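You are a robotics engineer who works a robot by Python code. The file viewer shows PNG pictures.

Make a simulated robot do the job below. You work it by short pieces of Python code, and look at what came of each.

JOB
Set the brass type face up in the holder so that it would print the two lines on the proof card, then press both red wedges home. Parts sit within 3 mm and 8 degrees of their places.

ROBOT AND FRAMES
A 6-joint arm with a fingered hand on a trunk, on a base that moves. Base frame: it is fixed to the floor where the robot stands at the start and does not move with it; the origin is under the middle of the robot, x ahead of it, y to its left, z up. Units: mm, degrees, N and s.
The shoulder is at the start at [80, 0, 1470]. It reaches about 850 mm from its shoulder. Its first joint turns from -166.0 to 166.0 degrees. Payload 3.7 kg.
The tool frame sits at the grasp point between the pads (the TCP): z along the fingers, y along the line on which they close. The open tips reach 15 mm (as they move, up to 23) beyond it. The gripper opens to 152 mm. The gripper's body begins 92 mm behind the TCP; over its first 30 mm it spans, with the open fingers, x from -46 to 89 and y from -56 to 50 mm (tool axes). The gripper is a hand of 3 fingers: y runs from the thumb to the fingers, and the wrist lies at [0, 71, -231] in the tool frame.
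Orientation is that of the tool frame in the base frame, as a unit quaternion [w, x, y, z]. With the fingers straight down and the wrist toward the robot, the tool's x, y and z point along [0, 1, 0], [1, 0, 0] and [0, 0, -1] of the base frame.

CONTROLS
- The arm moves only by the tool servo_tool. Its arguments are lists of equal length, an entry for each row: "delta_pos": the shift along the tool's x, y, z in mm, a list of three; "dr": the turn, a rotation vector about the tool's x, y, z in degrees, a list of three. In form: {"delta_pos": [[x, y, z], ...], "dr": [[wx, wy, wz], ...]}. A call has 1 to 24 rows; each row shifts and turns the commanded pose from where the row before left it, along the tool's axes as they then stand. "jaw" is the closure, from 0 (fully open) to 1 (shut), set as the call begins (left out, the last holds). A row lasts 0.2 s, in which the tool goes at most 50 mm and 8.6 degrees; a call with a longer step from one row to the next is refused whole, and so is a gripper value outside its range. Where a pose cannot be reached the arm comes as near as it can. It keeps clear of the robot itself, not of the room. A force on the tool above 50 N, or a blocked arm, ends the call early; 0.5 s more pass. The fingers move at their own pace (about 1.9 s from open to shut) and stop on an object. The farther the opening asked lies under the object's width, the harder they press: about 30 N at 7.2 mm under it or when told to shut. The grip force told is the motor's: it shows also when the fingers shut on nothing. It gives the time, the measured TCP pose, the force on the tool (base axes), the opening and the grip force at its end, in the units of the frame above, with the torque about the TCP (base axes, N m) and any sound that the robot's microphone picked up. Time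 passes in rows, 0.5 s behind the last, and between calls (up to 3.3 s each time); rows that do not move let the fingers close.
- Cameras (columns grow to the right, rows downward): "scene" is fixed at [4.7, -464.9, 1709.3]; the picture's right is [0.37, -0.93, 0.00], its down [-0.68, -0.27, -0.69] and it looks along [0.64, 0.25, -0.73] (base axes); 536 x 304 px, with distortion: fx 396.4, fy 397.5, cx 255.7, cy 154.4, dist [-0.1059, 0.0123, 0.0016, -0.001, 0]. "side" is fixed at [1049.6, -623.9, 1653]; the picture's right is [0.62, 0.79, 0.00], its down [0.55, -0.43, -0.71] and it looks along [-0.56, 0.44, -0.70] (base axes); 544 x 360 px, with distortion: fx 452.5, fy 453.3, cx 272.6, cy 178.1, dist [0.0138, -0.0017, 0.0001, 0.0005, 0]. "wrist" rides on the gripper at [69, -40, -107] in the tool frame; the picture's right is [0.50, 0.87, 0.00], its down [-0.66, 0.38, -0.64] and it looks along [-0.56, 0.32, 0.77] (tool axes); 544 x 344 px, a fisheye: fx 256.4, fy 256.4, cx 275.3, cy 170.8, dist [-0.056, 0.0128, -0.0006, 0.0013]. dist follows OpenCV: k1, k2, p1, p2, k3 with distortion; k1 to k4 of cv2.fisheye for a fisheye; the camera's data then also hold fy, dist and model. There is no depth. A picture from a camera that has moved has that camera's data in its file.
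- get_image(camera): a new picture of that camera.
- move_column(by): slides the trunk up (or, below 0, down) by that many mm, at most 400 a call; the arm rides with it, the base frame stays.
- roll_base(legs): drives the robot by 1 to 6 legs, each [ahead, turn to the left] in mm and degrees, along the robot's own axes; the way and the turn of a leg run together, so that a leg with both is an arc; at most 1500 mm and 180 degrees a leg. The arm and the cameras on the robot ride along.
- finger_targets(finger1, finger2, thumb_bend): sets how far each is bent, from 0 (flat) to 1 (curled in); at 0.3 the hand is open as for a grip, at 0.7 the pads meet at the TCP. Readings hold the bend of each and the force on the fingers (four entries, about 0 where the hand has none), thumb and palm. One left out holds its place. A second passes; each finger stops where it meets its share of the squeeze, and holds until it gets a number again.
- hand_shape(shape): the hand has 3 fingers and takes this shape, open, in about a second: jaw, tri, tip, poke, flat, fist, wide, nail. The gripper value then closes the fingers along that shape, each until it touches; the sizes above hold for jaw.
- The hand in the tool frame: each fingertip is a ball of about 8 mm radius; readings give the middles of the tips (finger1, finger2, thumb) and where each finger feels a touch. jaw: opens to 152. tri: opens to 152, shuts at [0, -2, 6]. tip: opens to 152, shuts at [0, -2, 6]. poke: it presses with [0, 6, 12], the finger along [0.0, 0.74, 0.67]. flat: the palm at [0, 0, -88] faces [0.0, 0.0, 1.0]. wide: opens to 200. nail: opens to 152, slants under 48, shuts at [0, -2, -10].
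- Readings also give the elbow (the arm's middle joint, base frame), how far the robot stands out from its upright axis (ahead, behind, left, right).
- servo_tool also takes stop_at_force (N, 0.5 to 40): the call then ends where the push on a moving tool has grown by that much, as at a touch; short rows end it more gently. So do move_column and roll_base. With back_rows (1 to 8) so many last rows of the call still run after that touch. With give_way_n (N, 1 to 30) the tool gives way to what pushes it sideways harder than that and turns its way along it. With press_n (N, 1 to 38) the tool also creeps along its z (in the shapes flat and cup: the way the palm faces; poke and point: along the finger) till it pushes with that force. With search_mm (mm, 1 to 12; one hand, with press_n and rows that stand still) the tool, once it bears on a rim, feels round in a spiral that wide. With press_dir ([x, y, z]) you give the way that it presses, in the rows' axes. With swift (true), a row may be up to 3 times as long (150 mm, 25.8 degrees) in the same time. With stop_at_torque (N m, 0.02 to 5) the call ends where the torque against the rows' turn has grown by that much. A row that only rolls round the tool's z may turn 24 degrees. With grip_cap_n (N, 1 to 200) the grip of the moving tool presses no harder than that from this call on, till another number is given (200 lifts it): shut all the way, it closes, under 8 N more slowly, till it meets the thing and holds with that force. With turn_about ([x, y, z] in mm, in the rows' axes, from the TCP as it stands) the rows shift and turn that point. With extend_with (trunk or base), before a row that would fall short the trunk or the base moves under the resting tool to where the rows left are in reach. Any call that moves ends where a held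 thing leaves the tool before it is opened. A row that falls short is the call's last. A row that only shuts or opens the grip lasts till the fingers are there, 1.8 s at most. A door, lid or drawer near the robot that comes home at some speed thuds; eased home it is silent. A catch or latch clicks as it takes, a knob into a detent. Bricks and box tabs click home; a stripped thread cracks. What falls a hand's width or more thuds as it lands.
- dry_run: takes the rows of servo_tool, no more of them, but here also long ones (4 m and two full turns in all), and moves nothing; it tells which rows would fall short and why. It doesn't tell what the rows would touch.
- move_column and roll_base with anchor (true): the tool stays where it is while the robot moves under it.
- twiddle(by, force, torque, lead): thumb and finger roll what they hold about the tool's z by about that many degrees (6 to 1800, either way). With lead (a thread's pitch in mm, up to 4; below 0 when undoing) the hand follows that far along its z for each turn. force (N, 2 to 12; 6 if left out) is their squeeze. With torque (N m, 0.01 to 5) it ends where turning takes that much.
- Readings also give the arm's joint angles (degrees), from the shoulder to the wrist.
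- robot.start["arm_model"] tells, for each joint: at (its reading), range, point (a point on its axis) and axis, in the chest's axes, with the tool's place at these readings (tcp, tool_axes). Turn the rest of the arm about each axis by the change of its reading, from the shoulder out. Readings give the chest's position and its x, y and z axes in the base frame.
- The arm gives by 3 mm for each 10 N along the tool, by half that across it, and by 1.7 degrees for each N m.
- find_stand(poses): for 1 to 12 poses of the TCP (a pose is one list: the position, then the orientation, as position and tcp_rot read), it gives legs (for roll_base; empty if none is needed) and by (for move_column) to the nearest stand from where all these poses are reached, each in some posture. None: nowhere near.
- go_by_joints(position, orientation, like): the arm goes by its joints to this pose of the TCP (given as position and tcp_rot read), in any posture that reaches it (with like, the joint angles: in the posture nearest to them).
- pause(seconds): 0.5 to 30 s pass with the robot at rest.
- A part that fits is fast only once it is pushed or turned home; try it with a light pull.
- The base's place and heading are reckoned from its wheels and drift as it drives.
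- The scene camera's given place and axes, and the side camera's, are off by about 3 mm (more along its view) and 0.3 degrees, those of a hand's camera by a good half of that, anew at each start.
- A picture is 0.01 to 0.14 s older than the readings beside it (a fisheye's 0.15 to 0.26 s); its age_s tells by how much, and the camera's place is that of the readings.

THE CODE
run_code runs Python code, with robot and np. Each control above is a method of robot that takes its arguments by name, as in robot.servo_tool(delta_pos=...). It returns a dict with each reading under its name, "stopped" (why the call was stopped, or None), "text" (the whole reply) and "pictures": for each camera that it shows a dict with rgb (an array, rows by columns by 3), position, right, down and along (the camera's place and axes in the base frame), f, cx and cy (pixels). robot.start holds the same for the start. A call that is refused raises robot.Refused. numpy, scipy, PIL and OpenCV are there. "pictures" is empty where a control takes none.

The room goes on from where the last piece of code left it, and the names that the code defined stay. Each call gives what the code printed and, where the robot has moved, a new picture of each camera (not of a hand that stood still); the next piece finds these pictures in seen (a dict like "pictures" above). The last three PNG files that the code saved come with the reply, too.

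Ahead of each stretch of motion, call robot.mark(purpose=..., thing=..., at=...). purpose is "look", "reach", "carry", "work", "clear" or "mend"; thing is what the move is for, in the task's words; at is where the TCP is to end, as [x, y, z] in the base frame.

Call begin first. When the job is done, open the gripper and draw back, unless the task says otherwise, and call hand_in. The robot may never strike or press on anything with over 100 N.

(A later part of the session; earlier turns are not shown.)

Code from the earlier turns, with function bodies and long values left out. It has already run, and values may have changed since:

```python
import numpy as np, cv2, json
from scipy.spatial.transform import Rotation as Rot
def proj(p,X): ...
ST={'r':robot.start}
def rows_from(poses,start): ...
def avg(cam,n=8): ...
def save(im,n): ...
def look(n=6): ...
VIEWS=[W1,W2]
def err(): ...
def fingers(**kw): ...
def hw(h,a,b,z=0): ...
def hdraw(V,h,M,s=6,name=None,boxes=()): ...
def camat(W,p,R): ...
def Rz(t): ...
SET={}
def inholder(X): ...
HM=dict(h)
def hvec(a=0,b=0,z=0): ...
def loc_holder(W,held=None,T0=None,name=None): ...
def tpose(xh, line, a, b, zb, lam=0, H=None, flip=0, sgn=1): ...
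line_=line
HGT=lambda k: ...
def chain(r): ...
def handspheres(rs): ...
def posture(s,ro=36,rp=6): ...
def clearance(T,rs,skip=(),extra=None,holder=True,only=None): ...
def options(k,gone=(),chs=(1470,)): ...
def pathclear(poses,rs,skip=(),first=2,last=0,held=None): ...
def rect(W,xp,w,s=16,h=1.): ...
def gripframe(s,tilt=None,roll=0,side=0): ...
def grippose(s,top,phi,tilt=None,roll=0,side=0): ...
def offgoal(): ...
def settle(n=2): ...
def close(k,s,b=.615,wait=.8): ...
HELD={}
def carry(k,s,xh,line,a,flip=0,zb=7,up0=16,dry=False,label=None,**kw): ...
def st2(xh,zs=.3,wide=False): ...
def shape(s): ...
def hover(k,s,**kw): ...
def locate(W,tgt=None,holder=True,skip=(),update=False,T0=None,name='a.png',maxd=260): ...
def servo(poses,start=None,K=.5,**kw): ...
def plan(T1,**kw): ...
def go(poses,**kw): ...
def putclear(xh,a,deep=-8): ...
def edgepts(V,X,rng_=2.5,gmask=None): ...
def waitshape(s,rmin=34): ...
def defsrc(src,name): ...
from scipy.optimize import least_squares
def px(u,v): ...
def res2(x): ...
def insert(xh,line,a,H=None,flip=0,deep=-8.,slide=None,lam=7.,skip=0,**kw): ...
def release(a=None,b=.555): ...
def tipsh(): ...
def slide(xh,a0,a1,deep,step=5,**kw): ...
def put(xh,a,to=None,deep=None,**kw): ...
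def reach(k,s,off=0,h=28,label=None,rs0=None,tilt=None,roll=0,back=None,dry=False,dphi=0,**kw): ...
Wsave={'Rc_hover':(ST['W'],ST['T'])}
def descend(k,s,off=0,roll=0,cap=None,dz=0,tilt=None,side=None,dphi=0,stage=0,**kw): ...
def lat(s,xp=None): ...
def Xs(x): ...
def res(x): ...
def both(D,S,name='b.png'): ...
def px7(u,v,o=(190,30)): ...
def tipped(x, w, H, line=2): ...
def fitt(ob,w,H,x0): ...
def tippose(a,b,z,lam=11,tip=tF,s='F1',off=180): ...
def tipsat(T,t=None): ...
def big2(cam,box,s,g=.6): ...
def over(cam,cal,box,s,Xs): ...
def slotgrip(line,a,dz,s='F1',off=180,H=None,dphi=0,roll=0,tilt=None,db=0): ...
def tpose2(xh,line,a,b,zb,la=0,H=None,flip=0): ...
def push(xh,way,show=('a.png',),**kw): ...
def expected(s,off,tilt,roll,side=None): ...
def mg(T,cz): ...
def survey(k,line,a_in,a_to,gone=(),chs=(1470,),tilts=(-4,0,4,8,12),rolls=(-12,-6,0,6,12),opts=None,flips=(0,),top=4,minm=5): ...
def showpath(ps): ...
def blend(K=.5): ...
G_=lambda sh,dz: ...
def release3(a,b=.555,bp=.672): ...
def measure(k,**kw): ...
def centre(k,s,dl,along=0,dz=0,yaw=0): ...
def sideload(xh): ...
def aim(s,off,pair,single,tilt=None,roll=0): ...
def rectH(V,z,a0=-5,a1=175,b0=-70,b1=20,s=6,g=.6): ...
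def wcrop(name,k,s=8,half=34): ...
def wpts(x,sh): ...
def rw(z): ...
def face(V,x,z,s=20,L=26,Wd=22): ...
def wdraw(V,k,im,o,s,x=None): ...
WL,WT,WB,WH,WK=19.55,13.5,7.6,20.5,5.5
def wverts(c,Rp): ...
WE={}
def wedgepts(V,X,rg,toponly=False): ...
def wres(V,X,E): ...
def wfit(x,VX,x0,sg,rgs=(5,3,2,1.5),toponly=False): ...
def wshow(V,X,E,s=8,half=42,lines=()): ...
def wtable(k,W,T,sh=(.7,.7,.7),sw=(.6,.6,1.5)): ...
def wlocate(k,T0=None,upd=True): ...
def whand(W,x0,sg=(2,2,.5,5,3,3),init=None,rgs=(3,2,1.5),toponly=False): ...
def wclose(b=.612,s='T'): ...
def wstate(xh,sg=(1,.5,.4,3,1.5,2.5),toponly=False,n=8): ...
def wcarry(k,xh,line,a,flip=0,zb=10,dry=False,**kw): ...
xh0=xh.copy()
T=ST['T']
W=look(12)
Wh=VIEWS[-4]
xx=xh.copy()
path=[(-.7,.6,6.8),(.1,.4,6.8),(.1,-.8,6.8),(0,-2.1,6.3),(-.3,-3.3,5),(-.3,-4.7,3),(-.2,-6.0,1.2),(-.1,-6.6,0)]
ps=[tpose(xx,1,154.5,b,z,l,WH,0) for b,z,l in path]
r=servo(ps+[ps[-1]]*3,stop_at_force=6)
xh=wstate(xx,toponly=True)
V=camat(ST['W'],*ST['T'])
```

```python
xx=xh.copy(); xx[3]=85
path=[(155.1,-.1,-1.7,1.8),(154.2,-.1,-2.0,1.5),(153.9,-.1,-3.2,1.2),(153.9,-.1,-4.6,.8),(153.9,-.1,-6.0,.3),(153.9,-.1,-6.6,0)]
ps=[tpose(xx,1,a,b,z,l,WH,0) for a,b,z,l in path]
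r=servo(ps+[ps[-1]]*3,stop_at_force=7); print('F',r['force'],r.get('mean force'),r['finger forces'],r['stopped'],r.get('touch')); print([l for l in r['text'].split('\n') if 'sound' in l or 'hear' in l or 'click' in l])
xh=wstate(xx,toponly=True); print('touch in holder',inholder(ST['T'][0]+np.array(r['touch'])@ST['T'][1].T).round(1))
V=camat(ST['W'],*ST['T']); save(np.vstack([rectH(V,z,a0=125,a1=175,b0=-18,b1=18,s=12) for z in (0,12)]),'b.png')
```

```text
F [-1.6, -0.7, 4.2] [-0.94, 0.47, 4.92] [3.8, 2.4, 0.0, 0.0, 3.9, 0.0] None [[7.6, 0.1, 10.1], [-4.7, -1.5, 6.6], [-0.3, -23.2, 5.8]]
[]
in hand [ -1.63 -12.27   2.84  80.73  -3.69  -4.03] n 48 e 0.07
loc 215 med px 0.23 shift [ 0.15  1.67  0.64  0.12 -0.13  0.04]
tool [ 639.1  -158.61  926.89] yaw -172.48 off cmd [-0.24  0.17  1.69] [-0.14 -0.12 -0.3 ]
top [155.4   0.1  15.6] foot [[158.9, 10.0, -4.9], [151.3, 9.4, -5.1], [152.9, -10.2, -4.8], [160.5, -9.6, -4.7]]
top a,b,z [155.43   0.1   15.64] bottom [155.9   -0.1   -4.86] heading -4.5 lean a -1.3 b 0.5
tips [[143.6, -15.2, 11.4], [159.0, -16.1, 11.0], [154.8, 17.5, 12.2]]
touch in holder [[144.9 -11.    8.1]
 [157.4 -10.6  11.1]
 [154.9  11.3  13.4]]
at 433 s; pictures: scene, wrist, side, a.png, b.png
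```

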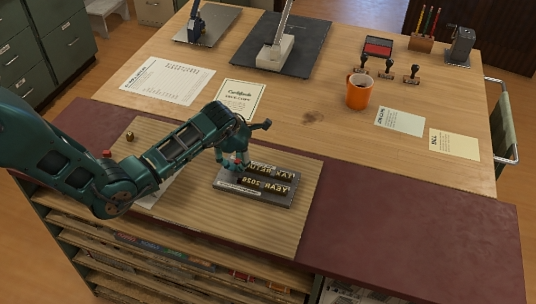

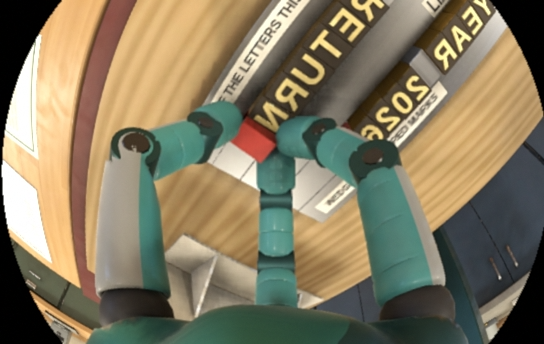

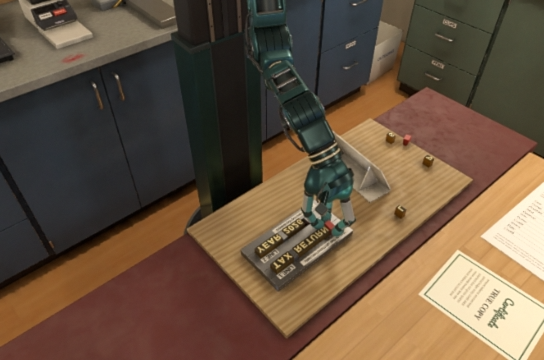

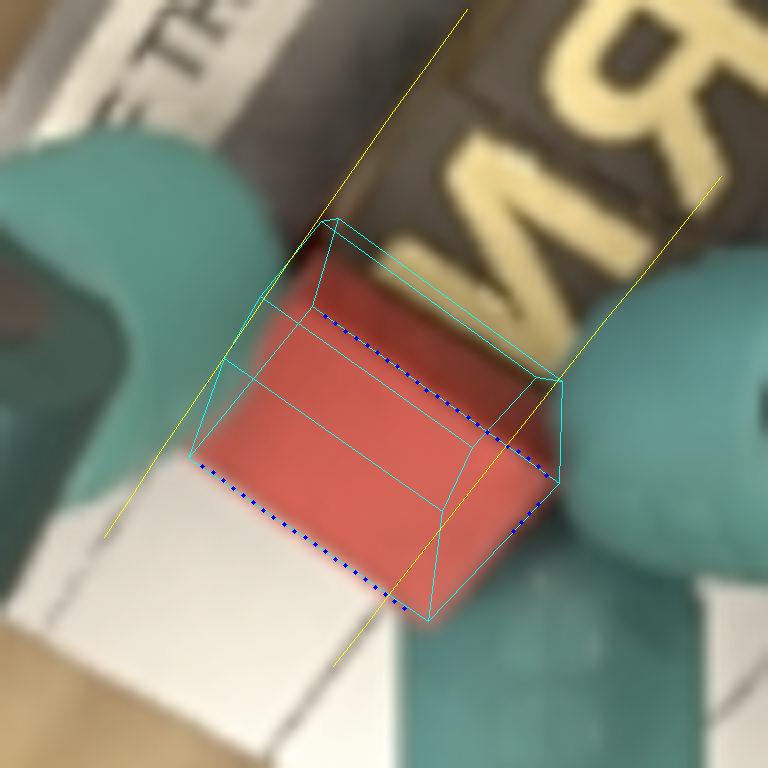

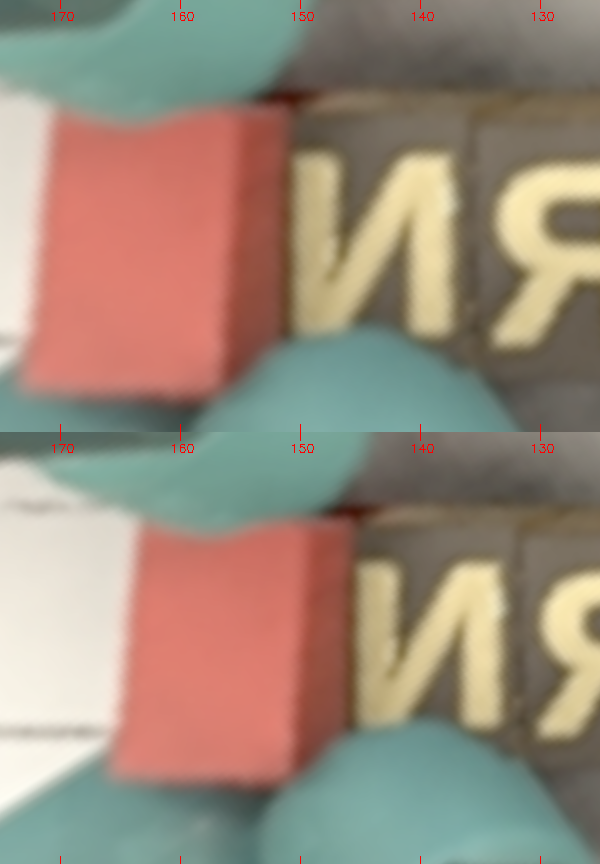

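```python
print(ST['r']['time'],HELD['k'],ST['cmd'][0].round(1))
release3(154.8)
print([l for l in ST['r']['text'].split('\n') if any(w in l for w in('sound','hear','click','thud','mic'))])
ST['r']=robot.pause(seconds=.6); print(ST['r'].get('mean force'),[l for l in ST['r']['text'].split('\n') if any(w in l for w in('sound','hear','click','thud','mic'))])
def wset(line,a,z0,sg=(2,1,3,4,4,4),T0=None,n=10,W=None):
    W=W or look(n); T=loc_holder(W,T0=T0); V=camat(W,*T); ST['T']=T; ST['V']=V; err()
    def VX(x): return V,wverts(hw(HM,x[0],-(line-1)*HM['pitch']+x[1],x[2]),Rz(HM['t']+x[3])@Rot.from_euler('xy',[x[4],x[5]],degrees=True).as_matrix())
    x0=np.array([a,0,z0,0,0,0.]); x,E,e=wfit(x0,VX,x0,np.array(sg,float),rgs=(6,4,3,2,1.5),toponly=True); print('wedge top a,b,z,yaw,rx,ry',x.round(2),'n',len(E),'e %.2f'%e)
    save(wshow(*VX(x),E,half=48),'a.png'); return x
x=wset(1,154.8,11,T0=ST['cmd']); tipsh()
save(np.vstack([rectH(ST['V'],z,a0=125,a1=175,b0=-18,b1=18,s=12) for z in (0,12)]),'b.png')
```

```text
432.6 w2 [ 639.3 -158.8  925.2]
released [0.2, 0.1, 0.0, 0.0, 0.0, 0.0] [[11.8, 6.7, 5.7], [-10.8, 7.0, 6.4], [-0.1, -38.3, 6.4]] [-0.7, 0.5, -0.4]
[]
[-0.94, 0.01, -0.1] []
loc 235 med px 0.20 shift [-0.32  0.11 -0.38 -0.15 -0.06 -0.23]
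tool [ 639.02 -158.67  924.81] yaw -172.41 off cmd [-0.32  0.11 -0.38] [-0.15 -0.06 -0.23]
wedge top a,b,z,yaw,rx,ry [157.15   1.92   9.44 -15.66  -1.44   3.04] n 46 e 0.15
tips [[140.7, -18.3, 9.3], [164.6, -19.5, 8.3], [155.5, 26.3, 10.9]]
at 434 s; pictures: scene, wrist, side, a.png, b.png
```

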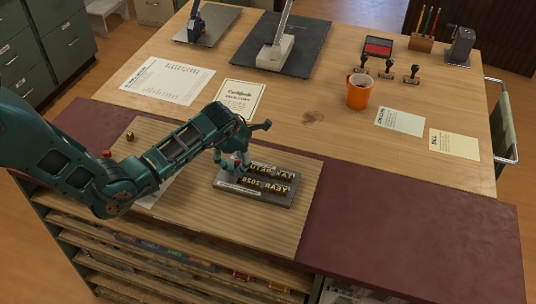

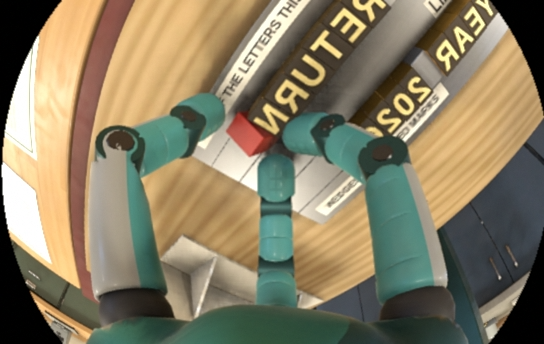

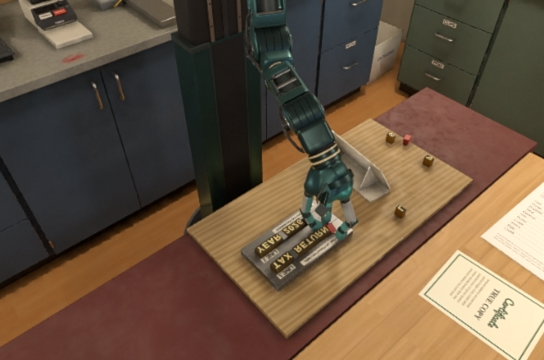

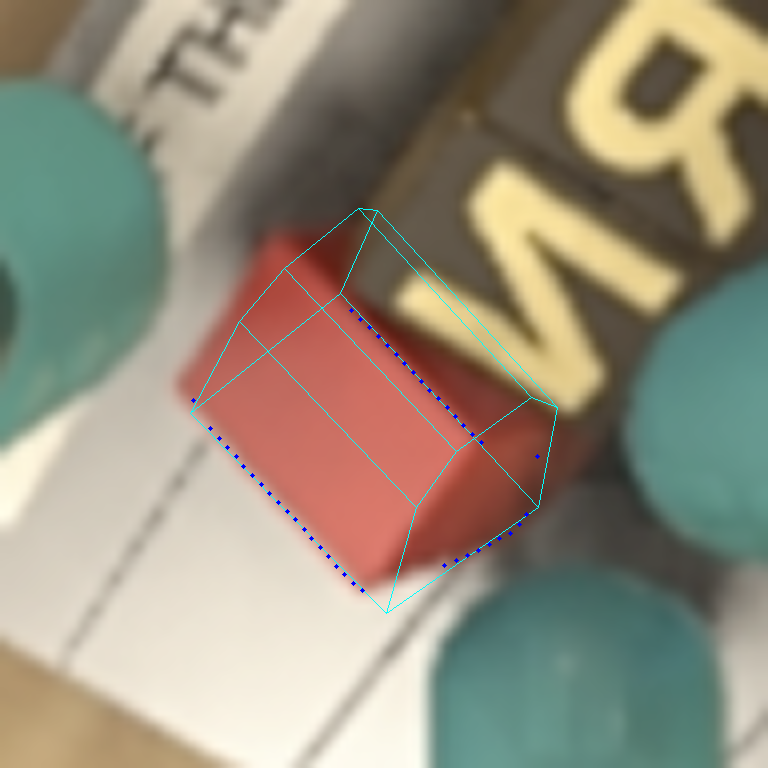

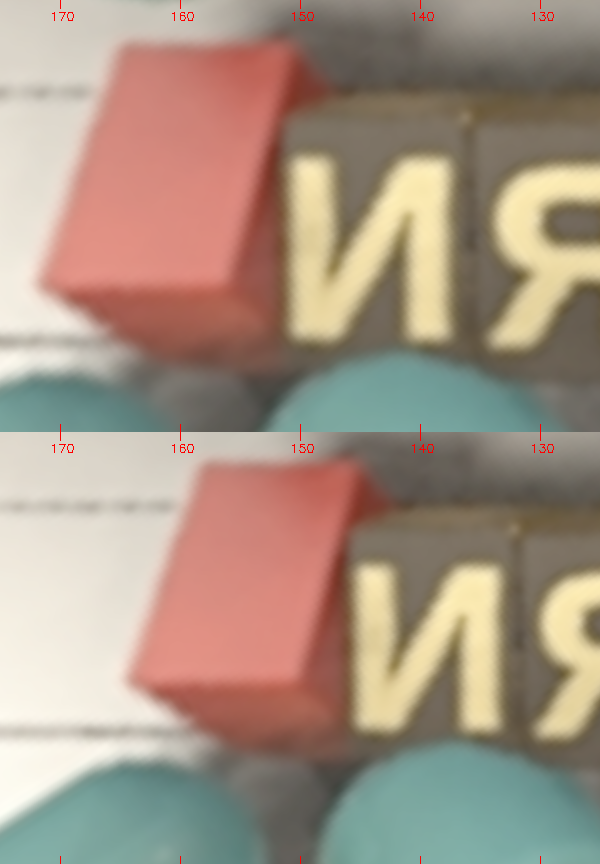

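```python
V=ST['V']; W=ST['W']; Wsave['tipped']=(W,ST['T'])
X0=wverts(hw(HM,x[0],x[1],x[2]),Rz(HM['t']+x[3])@Rot.from_euler('xy',[x[4],x[5]],degrees=True).as_matrix())
o=np.clip(np.round(proj(V,X0).mean(0)).astype(int)-48,0,[544-96,344-96]); print(o)
def WX(x,line=1): return wverts(hw(HM,x[0],-(line-1)*HM['pitch']+x[1],x[2]),Rz(HM['t']+x[3])@Rot.from_euler('xy',[x[4],x[5]],degrees=True).as_matrix())
pk_=(np.array([(177,385),(274,232),(485,445),(368,588)])+.5)/8-.5+o   # vertices 0..3: far+a, far-a, near-a, near+a
f=lambda x:np.r_[((proj(V,WX(x)[:4])-pk_)/.5).ravel(),(x[2]-14)/3,x[3]/5]
x1=least_squares(f,[154,5,14,0,0,30.]).x; print(x1.round(1),f(x1).round(1))
VX=lambda x:(V,WX(x))
x2,E,e=wfit(x1,VX,x1,np.array([2,2,2,5,5,5.]),rgs=(2,1.5,1.5)); print(x2.round(1),len(E),e); print(inholder(WX(x2)).round(1))
D=avg('side',10); S=avg('scene',10)
def ov(C,X,h,s):
    c=proj(C,X).mean(0).astype(int); o=c-h; im=big2(C,[o[0],o[1],o[0]+2*h,o[1]+2*h],s); U=proj(C,X); q=lambda u:tuple(((u-o+.5)*s-.5).astype(int).tolist())
    for (i,j) in WE: cv2.line(im,q(U[i]),q(U[j]),(0,255,255),1)
    return im
save(np.hstack([wshow(V,WX(x2),E,half=48),big2(W,[o[0],o[1],o[0]+96,o[1]+96],8,.5)]),'a.png'); save(np.hstack([ov(D,WX(x2),20,16),ov(S,WX(x2),20,16)]),'b.png')
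```

```text
[204  83]
[154.4   6.5  11.8  -1.6  -4.5  30. ] [-0.3 -0.3  0.2 -0.  -0.3 -0.2  0.5  0.6 -0.7 -0.3]
[154.5   6.8  11.9  -0.   -1.   33.4] 95 0.09178388304774314
[[161.4  14.9   6.4]
 [147.6  15.1   6.5]
 [147.6  -1.4  17.4]
 [161.4  -1.6  17.2]
 [161.1   6.7  -6.2]
 [147.3   6.8  -6. ]
 [147.4  -9.7   4.9]
 [161.1  -9.8   4.7]
 [157.9   3.7 -10.7]
 [150.3   3.8 -10.6]
 [150.4 -12.7   0.2]
 [158.  -12.8   0.1]]
at 434 s; pictures: a.png, b.png
```

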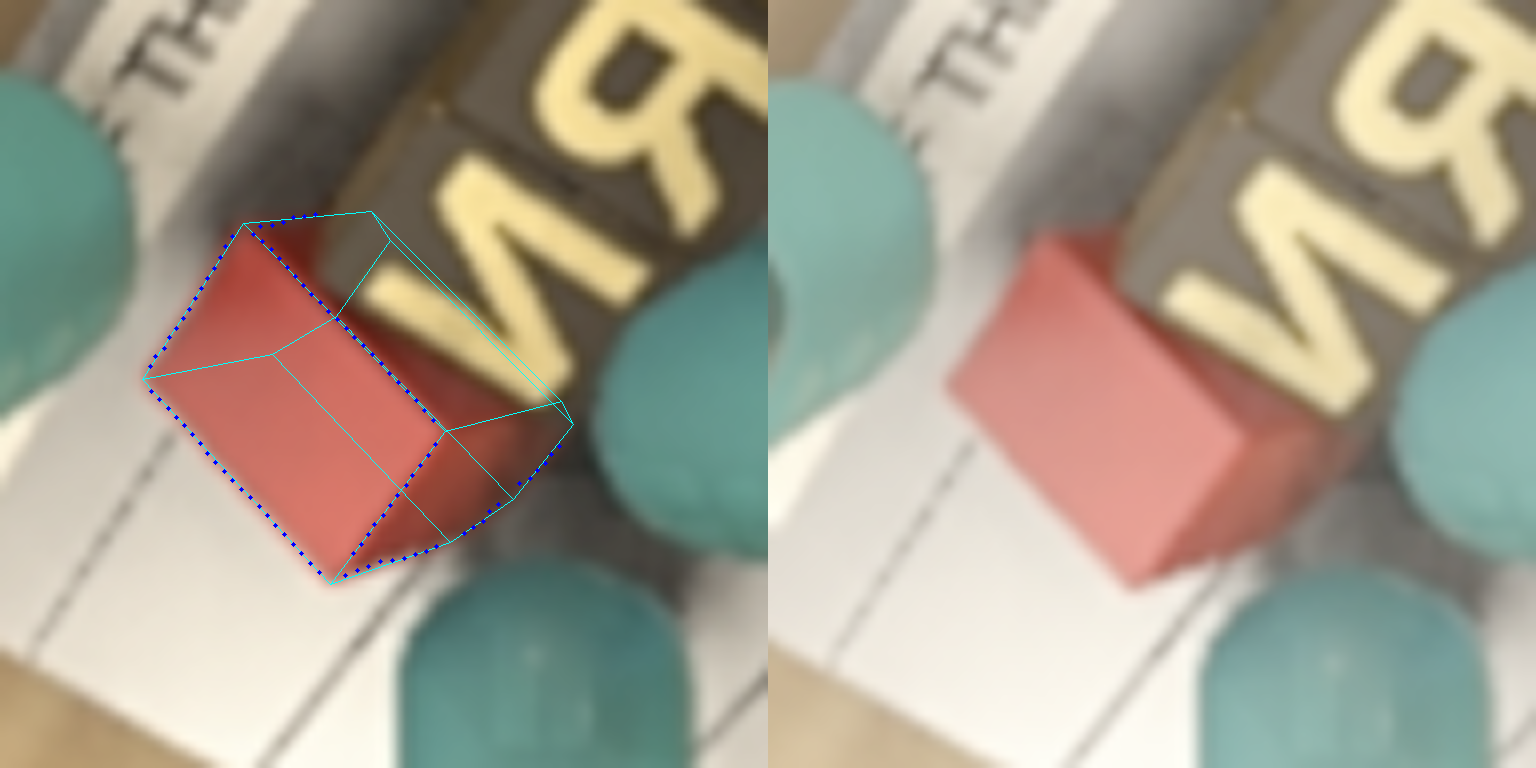

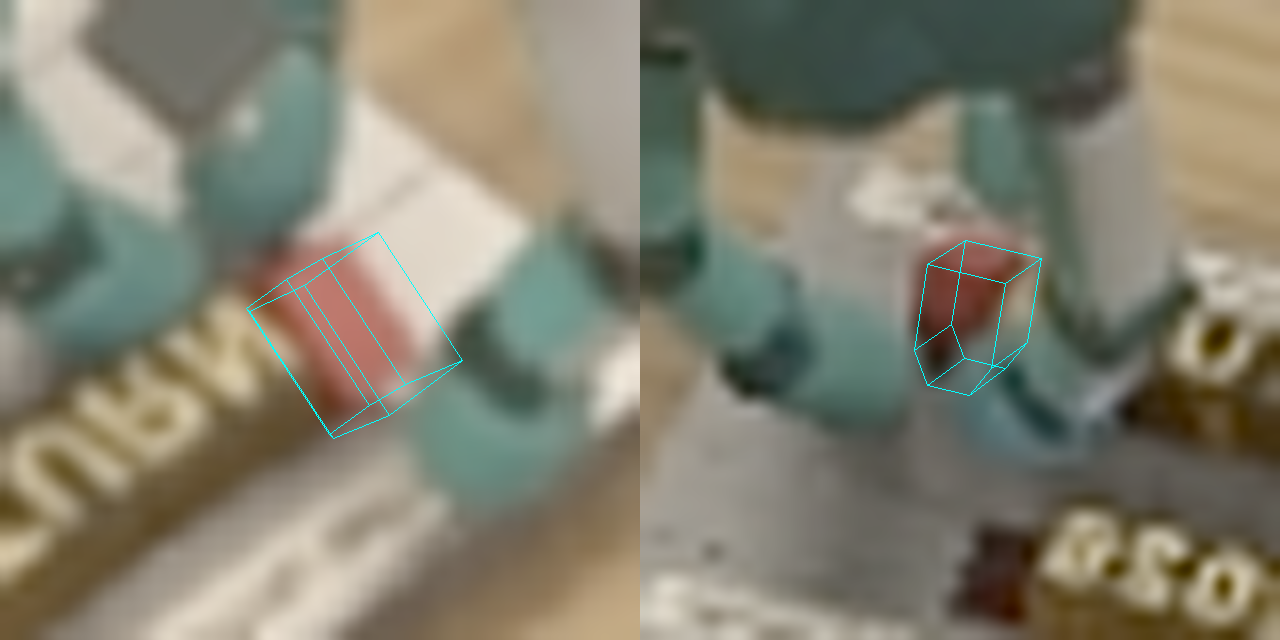

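```python
th=np.radians(33); ex=np.array([np.cos(th),-np.sin(th)]); ez=np.array([np.sin(th),np.cos(th)])
nr=np.array([-HM['sw']/2,0]); ff=nr+ex*HM['sw']*np.cos(th); nf=ff-ex*19.6; ft=ff+ez*20.5; nt=nf+ez*20.5
print('far foot',ff.round(1),'near foot',nf.round(1),'far top',ft.round(1),'near top',nt.round(1))
tF1=np.array([8.7,5.0,6.4]); tTh=np.array([0,-31.,6.5]); tF2=np.array([-12.,6.9,6.2])
def pinchpose(pF,pT,roll=0,tF=tF1,tT=tTh):
    # tool pose that puts finger 1's tip at pF (holder a,b,z) with the thumb's tip toward pT
    A_=hw(HM,*pF); u=hw(HM,*pT)-A_; u/=np.linalg.norm(u); d=np.array([0,0,-1.]); d=d-u*(u@d); d/=np.linalg.norm(d); d=Rot.from_rotvec(u*np.radians(roll)).apply(d)
    ut=(tT-tF)/np.linalg.norm(tT-tF); dt=np.array([0,0,1.]); dt=dt-ut*(ut@dt); dt/=np.linalg.norm(dt)
    R=np.stack([u,np.cross(d,u),d],1)@np.stack([ut,np.cross(dt,ut),dt],1).T; return A_-R@tF,R
def about(T,piv,deg,shift=(0,0,0)):
    Q=Rot.from_rotvec(hvec(1,0,0)*np.radians(deg)).as_matrix(); c=hw(HM,*piv); return c+Q@(T[0]-c)+hvec(*shift),Q@T[1]
Pn=nt-ez*9; cF=Pn-ex*8; print('contact',Pn.round(1),'F1 centre',cF.round(1))
print('now',mg(ST['T'],1470),tipsat(ST['T'],[tF1,tF2,tTh]))
SETb=dict(SET); SET.pop('w2',None)
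for aF,aT in ((154,154),(153.5,155.5),(153,157)):
  for roll in (-6,0,6):
    T0=pinchpose((aF,*cF),(aT,23,10.8),roll); T1=about(T0,(154,*nf),-22,(0,2.3,-2.5))
    print(aF,aT,roll,mg(T0,1470),mg(T1,1470),tipsat(T0,[tF1,tF2,tTh]),tipsat(T1,[tF1,tF2,tTh]),[clearance(T,{'F1':9,'F2':14,'T':31})[:2] for T in (T0,T1)])
```

```text
far foot [ 4.2 -9.4] near foot [-12.2   1.2] far top [15.4  7.7] near top [-1.1 18.4]
contact [-6.  10.9] F1 centre [-12.7  15.2]
now (29, 142) [[143.5, -16.1, 9.5], [163.9, -19.7, 8.6], [155.2, 19.0, 11.0]]
154 154 -6 (0, 172) (5, 166) [[154.0, -12.7, 15.2], [174.5, -9.9, 12.9], [154.0, 24.1, 10.7]] [[154.0, -15.6, 11.5], [174.5, -12.2, 10.4], [154.0, 20.2, 21.1]] [[(-0.3, 'N', 'F10'), (1.2, 'holder', 'T0')], [(0.6, 'N', 'F10'), (0.6, 'holder', 'F20')]]
154 154 0 (0, 171) (10, 161) [[154.0, -12.7, 15.2], [174.6, -9.7, 15.1], [154.0, 24.1, 10.7]] [[154.0, -15.6, 11.5], [174.6, -12.7, 12.5], [154.0, 20.2, 21.1]] [[(-0.3, 'N', 'F10'), (1.2, 'holder', 'T0')], [(0.6, 'N', 'F10'), (2.1, 'holder', 'F10')]]
154 154 6 (2, 169) (15, 156) [[154.0, -12.7, 15.2], [174.4, -9.4, 17.2], [154.0, 24.1, 10.7]] [[154.0, -15.6, 11.5], [174.4, -13.3, 14.6], [154.0, 20.2, 21.1]] [[(-0.3, 'N', 'F10'), (1.2, 'holder', 'T0')], [(0.6, 'N', 'F10'), (2.0, 'holder', 'F10')]]
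153.5 155.5 -6 (3, 168) (10, 161) [[153.5, -12.7, 15.2], [174.1, -11.1, 12.9], [155.6, 24.0, 10.7]] [[153.5, -15.6, 11.5], [174.1, -13.2, 10.0], [155.6, 20.1, 21.1]] [[(-0.7, 'N', 'F10'), (1.2, 'holder', 'T0')], [(0.1, 'holder', 'F20'), (0.2, 'N', 'F10')]]
153.5 155.5 0 (4, 167) (15, 156) [[153.5, -12.7, 15.2], [174.2, -10.8, 15.1], [155.6, 24.0, 10.7]] [[153.5, -15.6, 11.5], [174.2, -13.8, 12.1], [155.6, 20.1, 21.1]] [[(-0.7, 'N', 'F10'), (1.2, 'holder', 'T0')], [(0.2, 'N', 'F10'), (2.1, 'holder', 'F10')]]
153.5 155.5 6 (6, 165) (19, 152) [[153.5, -12.7, 15.2], [174.1, -10.5, 17.2], [155.6, 24.0, 10.7]] [[153.5, -15.6, 11.5], [174.1, -14.4, 14.2], [155.6, 20.1, 21.1]] [[(-0.7, 'N', 'F10'), (1.2, 'holder', 'T0')], [(0.2, 'N', 'F10'), (2.0, 'holder', 'F10')]]
153 157 -6 (7, 164) (16, 155) [[153.0, -12.7, 15.2], [173.7, -12.2, 12.9], [157.1, 23.8, 10.7]] [[153.0, -15.6, 11.5], [173.7, -14.3, 9.6], [157.1, 20.0, 21.0]] [[(-1.2, 'N', 'F10'), (1.3, 'holder', 'T0')], [(-0.4, 'holder', 'F20'), (-0.2, 'N', 'F10')]]
153 157 0 (8, 163) (20, 151) [[153.0, -12.7, 15.2], [173.8, -12.0, 15.1], [157.1, 23.8, 10.7]] [[153.0, -15.6, 11.5], [173.8, -14.9, 11.7], [157.1, 20.0, 21.0]] [[(-1.2, 'N', 'F10'), (1.2, 'holder', 'T0')], [(-0.2, 'N', 'F10'), (1.9, 'holder', 'F20')]]
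153 157 6 (9, 162) (23, 148) [[153.0, -12.7, 15.2], [173.7, -11.7, 17.2], [157.1, 23.8, 10.7]] [[153.0, -15.6, 11.5], [173.7, -15.4, 13.7], [157.1, 20.0, 21.0]] [[(-1.2, 'N', 'F10'), (1.2, 'holder', 'T0')], [(-0.2, 'N', 'F10'), (2.0, 'holder', 'F10')]]
at 434 s; pictures: none, as the robot has not moved
```

```python
tF1=np.array([8.1,4.7,6.3])
T0=pinchpose((154.3,-13.2,15.4),(156.8,23,11.3),4,tF=tF1); print(mg(T0,1470),tipsat(T0,[tF1,[11.8,6.7,6.2],tF2,[0,-38,6.2]]))
p,R=ST['T']; ps=line_(p,R,T0[0]+hvec(0,-.8,1.2),T0[1],[.25,.5,.75,1]); ps[0]=(ps[0][0]+[0,0,1.6],ps[0][1]); ps[1]=(ps[1][0]+[0,0,1.6],ps[1][1]); ps[2]=(ps[2][0]+[0,0,.8],ps[2][1]); ps+=[T0]*3
for T in ps[:5]: print(tipsat(T))
dp,dr=rows_from(ps,blend(.5)); t_=robot.dry_run(delta_pos=dp,dr=dr)['text']; print(t_[:150])
if 'every row' in t_:
    robot.mark(purpose='mend',thing='red wedge',at=T0[0].round(1).tolist())
    r=servo(ps,stop_at_force=4); print(r['force'],r['finger forces'],r['stopped'])
    if not r['stopped']:
        r=fingers(finger1=.7); r=robot.pause(seconds=.5); ST['r']=r; print(r['mean force'],r['finger forces'],r['fingertips'])
def wtilt(x0,line=1,sg=(1.5,1.5,1.,4,4,6),T0=None,rgs=(3,2,1.5),n=10):
    W=look(n); T=loc_holder(W,WX(x0,line)[[0,1,2,3,8,9,10,11]] if False else None,T0=T0); V=camat(W,*T); ST['T']=T; ST['V']=V; err()
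    VX=lambda x:(V,WX(x,line)); x,E,e=wfit(x0,VX,np.array(x0,float),np.array(sg,float),rgs=rgs,toponly=True); Xh=inholder(WX(x,line))
    print('wedge',x.round(1),'n',len(E),'e %.2f'%e,'far foot',Xh[8:10].mean(0).round(1),'near foot',Xh[10:].mean(0).round(1)); tipsh()
    o=np.clip(np.round(proj(V,WX(x,line)).mean(0)).astype(int)-48,0,[544-96,344-96]); save(np.hstack([wshow(*VX(x),E,half=48),big2(W,[o[0],o[1],o[0]+96,o[1]+96],8,.5)]),'a.png'); return x
xw=wtilt(np.array([154.2,7.1,12.8,0,-1,33.]),T0=ST['cmd'] if not ST['reset'] else None)
```

```text
(7, 164) [[154.3, -13.2, 15.4], [151.0, -15.7, 15.6], [174.5, -12.1, 16.6], [155.7, 30.0, 10.8]]
[[143.3, -18.1, 12.6], [167.2, -17.9, 12.2], [155.4, 27.4, 12.6]]
[[146.0, -17.8, 14.4], [169.9, -16.2, 14.6], [155.3, 28.2, 12.7]]
[[148.8, -17.5, 15.4], [172.5, -14.5, 16.1], [155.3, 28.9, 11.9]]
[[151.6, -17.2, 16.5], [175.0, -12.7, 17.6], [155.4, 29.3, 11.1]]
[[151.6, -16.4, 15.3], [175.0, -11.9, 16.4], [155.4, 30.1, 9.9]]
every row is in reach
fingertips at the last pose, as now bent (base frame): [[638.0, -162.0, 923.0], [639.0, -139.0, 925.0], [683.0, -156.0, 918.0]]
[-0.7, 0.3, 0.3] [0.8, 0.0, 0.0, 0.1, 0.0, 0.0] None
[-3.0, -0.51, 0.56] [3.0, 0.1, 0.0, 0.0, 0.0, 0.0] [[7.7, 4.3, 7.3], [-12.6, 6.7, 6.5], [0.3, -38.3, 7.0]]
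loc 201 med px 0.20 shift [-0.78 -1.12 -1.42 -0.04 -0.18 -0.01]
tool [ 643.47 -151.2   929.07] yaw 173.81 off cmd [-0.78 -1.12 -1.42] [-0.04 -0.18 -0.01]
wedge [157.    6.5  12.7  -0.2   0.3  28.4] n 69 e 0.12 far foot [157.1   5.4 -10.1] near foot [157.1 -11.9  -0.7]
tips [[153.6, -13.7, 12.9], [173.9, -12.7, 14.9], [154.3, 29.3, 8.6]]
at 438 s; pictures: scene, wrist, side, a.png
```

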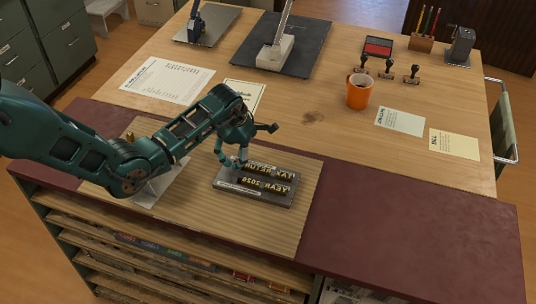

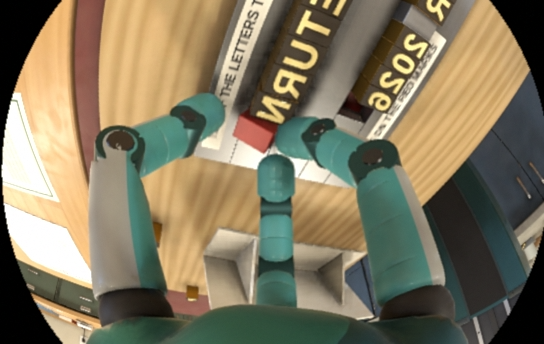

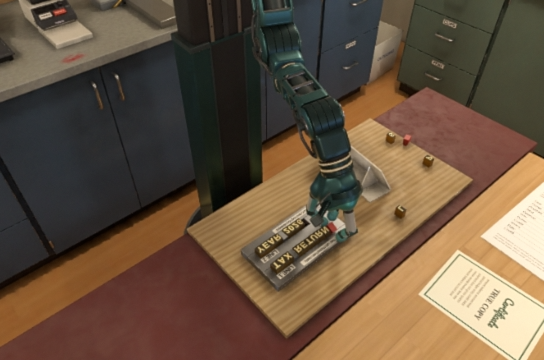

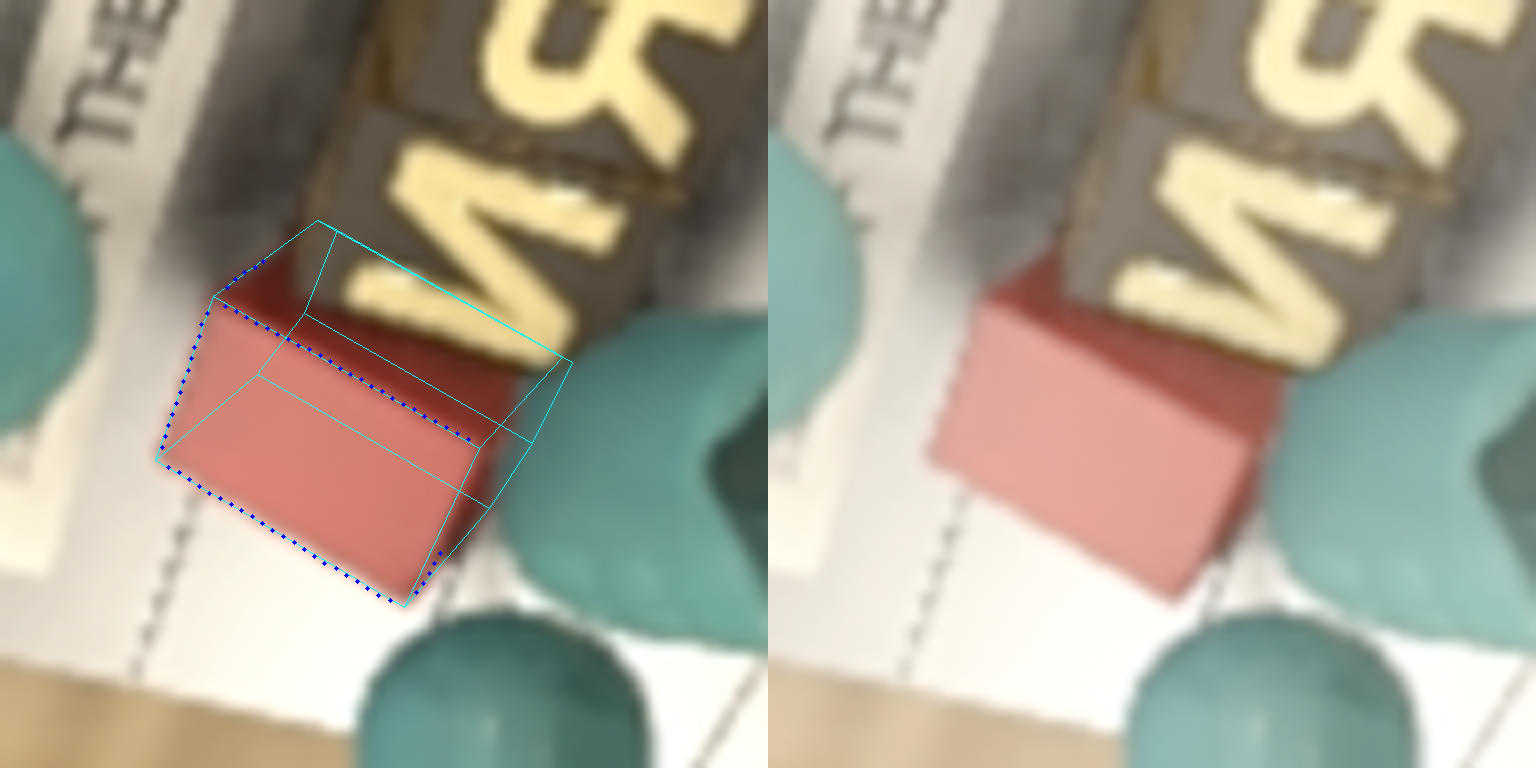

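```python
T=ST['T']; V=ST['V']; r=ST['r']; print(r['touch'],inholder(T[0]+np.array([t for t in r['touch'] if t is not None and len(t)==3])@T[1].T).round(1), inholder(V['position'][None]).round(0))
save(np.vstack([rectH(V,z,a0=90,a1=200,b0=-22,b1=22,s=10) for z in (0,12)]),'b.png')
hdraw(V,HM,[],4,'c.png',[])
```

```text
[[9.1, -1.5, 14.2], None, None] [[151.8  -8.9   5.4]] [[ 81.  32. 118.]]
at 438 s; pictures: b.png, c.png
```

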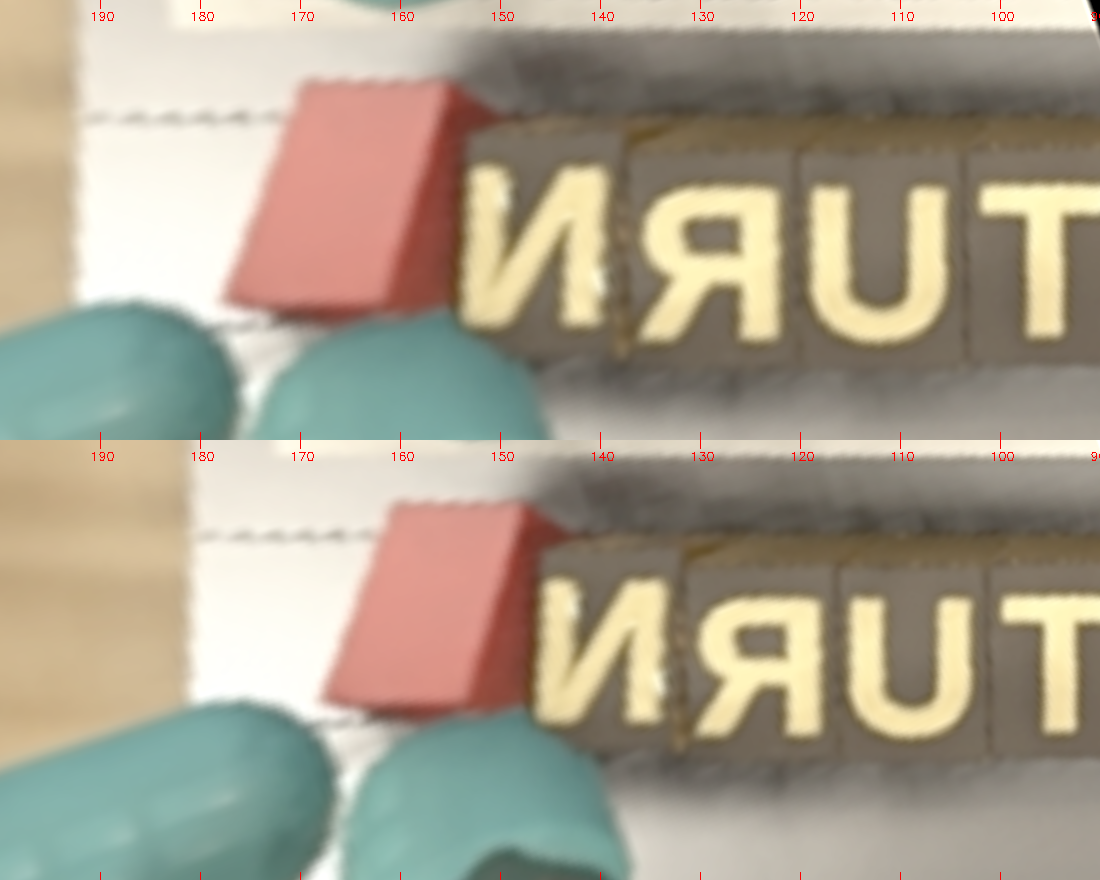

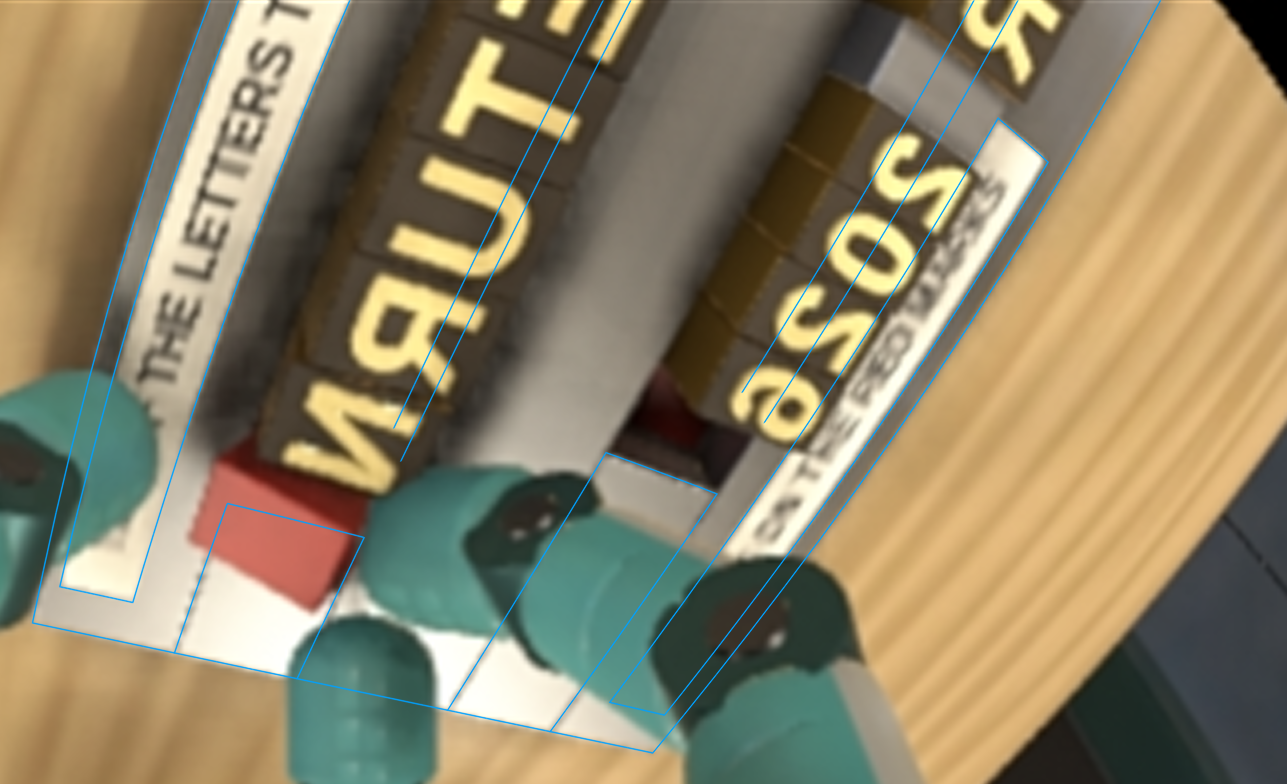

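```python
r=fingers(thumb_bend=.6); r=robot.pause(seconds=1.); ST['r']=r; print(r['mean force'],r['finger forces'],r['fingertips'],r['touch'])
xw=wtilt(np.array([156,6.3,14.,0,0,28.]),T0=ST['T'])
def touchh(): T=ST['T']; return [None if t is None else inholder((T[0]+T[1]@np.array(t))[None])[0].round(1).tolist() for t in ST['r']['touch']]
print(touchh())
```

```text
[-0.78, 0.02, 1.62] [6.5, 0.0, 0.0, 0.0, 5.9, 0.0] [[8.3, 5.4, 6.2], [-12.6, 6.7, 6.5], [0.7, -27.7, 6.7]] [[9.5, 0.0, 13.2], None, [0.8, -21.7, 6.6]]
loc 191 med px 0.19 shift [ 1.45  0.68  0.54  0.01 -0.06 -0.07]
tool [ 644.92 -150.51  929.61] yaw 173.75 off cmd [ 0.67 -0.44 -0.88] [-0.03 -0.24 -0.08]
wedge [156.5   5.3  14.1   2.3  -0.   21.8] n 56 e 0.14 far foot [156.6   6.9  -8.6] near foot [155.8 -11.5  -1.2]
tips [[153.7, -13.2, 14.7], [174.6, -11.2, 15.4], [156.1, 20.4, 10.7]]
[[152.2, -8.9, 7.0], None, [157.0, 14.5, 11.5]]
at 440 s; pictures: scene, wrist, side, a.png
```

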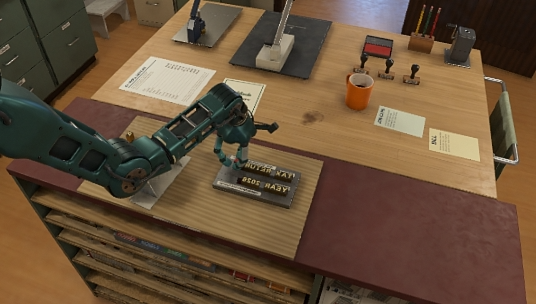

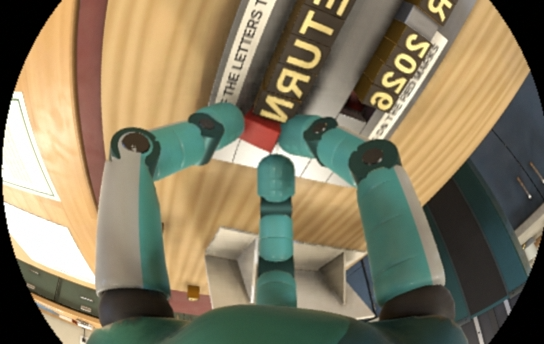

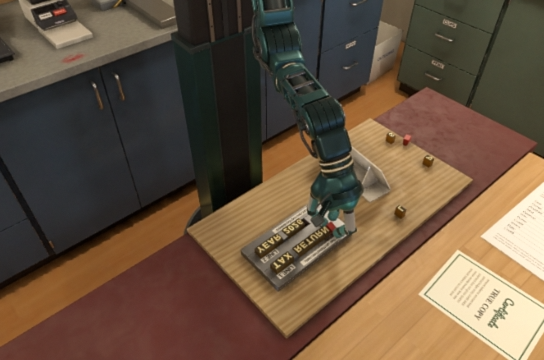

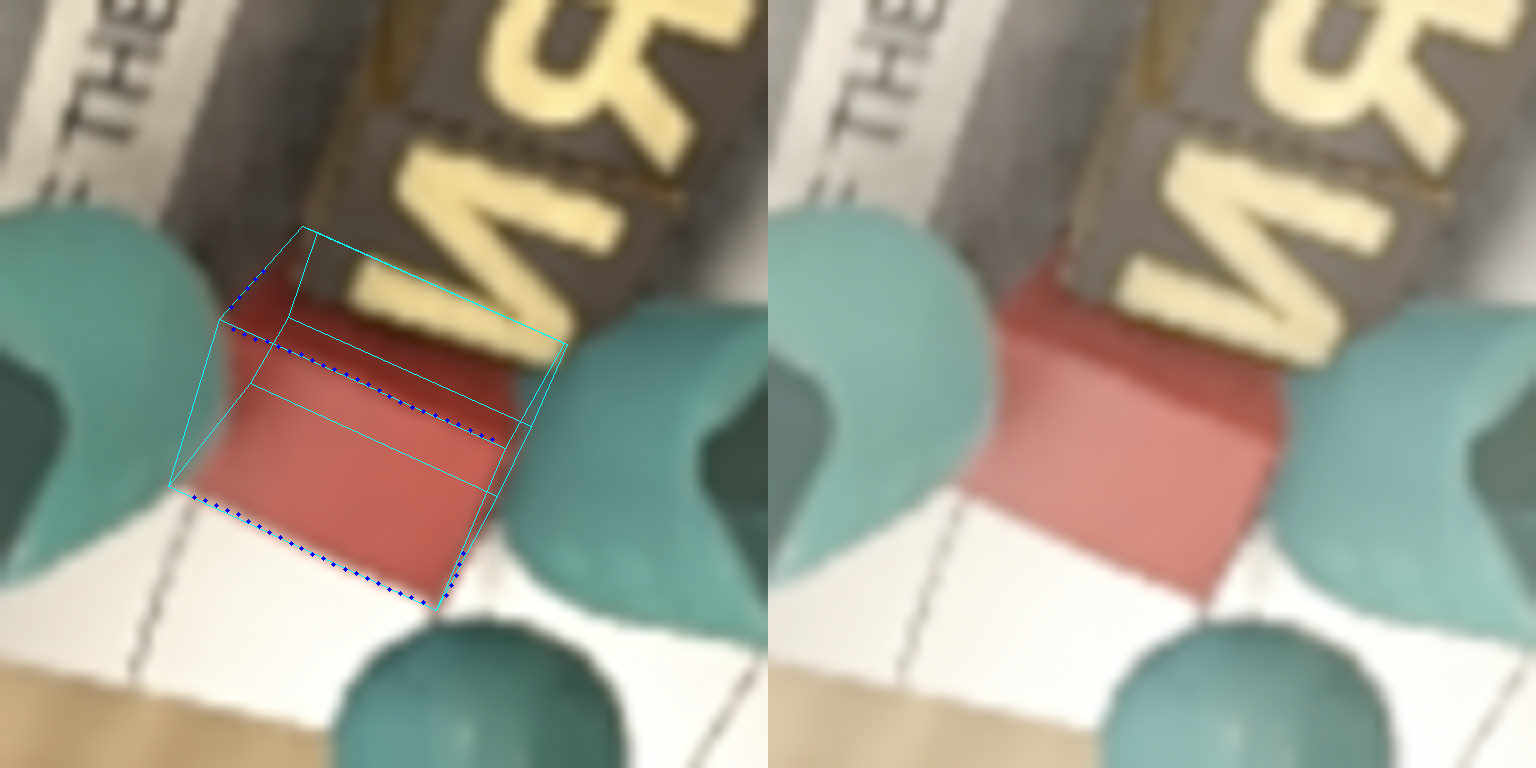

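```python
Tn=ST['T']; piv=(155,-8.9,7.)
ps=[about(Tn,piv,-d,(da,0,dz)) for d,dz,da in ((1.5,1.3,-.2),(5,1.7,-.5),(9,1.7,-.8),(13,1.7,-.8))]
print(tipsat(ps[-1]),mg(ps[-1],1470))
r=servo(ps+[ps[-1]]*3,start=Tn,stop_at_force=6); print(r['force'],r.get('mean force'),r['finger forces'],r['stopped'])
xw=wtilt(np.array([155.5,2.8,19.,1,0,9.]),sg=(1.5,1.5,1.5,4,4,6),T0=ST['cmd'] if not r['stopped'] else None,rgs=(4,3,2,1.5)); print(touchh())
save(np.vstack([rectH(ST['V'],z,a0=120,a1=185,b0=-22,b1=22,s=10) for z in (0,12)]),'b.png'); print(inholder(ST['V']['position'][None]).round(0))
```

```text
[[152.9, -14.9, 15.2], [173.8, -13.0, 16.4], [155.3, 18.8, 18.9]] (13, 158)
[-0.8, 0.5, -1.3] [-0.85, 0.19, 0.11] [5.4, 0.0, 0.0, 0.0, 4.5, 0.1] None
loc 171 med px 0.19 shift [0.07 0.19 0.83 0.08 0.01 0.23]
tool [ 641.91 -151.27  932.46] yaw 173.97 off cmd [0.07 0.19 0.83] [0.08 0.01 0.23]
wedge [156.1   1.8  18.7   3.8   0.5   3.8] n 52 e 0.10 far foot [156.8  10.2  -2.4] near foot [155.5  -9.4  -1.1]
tips [[152.3, -14.2, 14.0], [174.0, -13.0, 17.3], [156.5, 18.0, 20.4]]
[[151.6, -9.2, 11.8], None, [154.4, 12.5, 18.6]]
[[ 81.   7. 128.]]
at 442 s; pictures: scene, wrist, side, a.png, b.png
```

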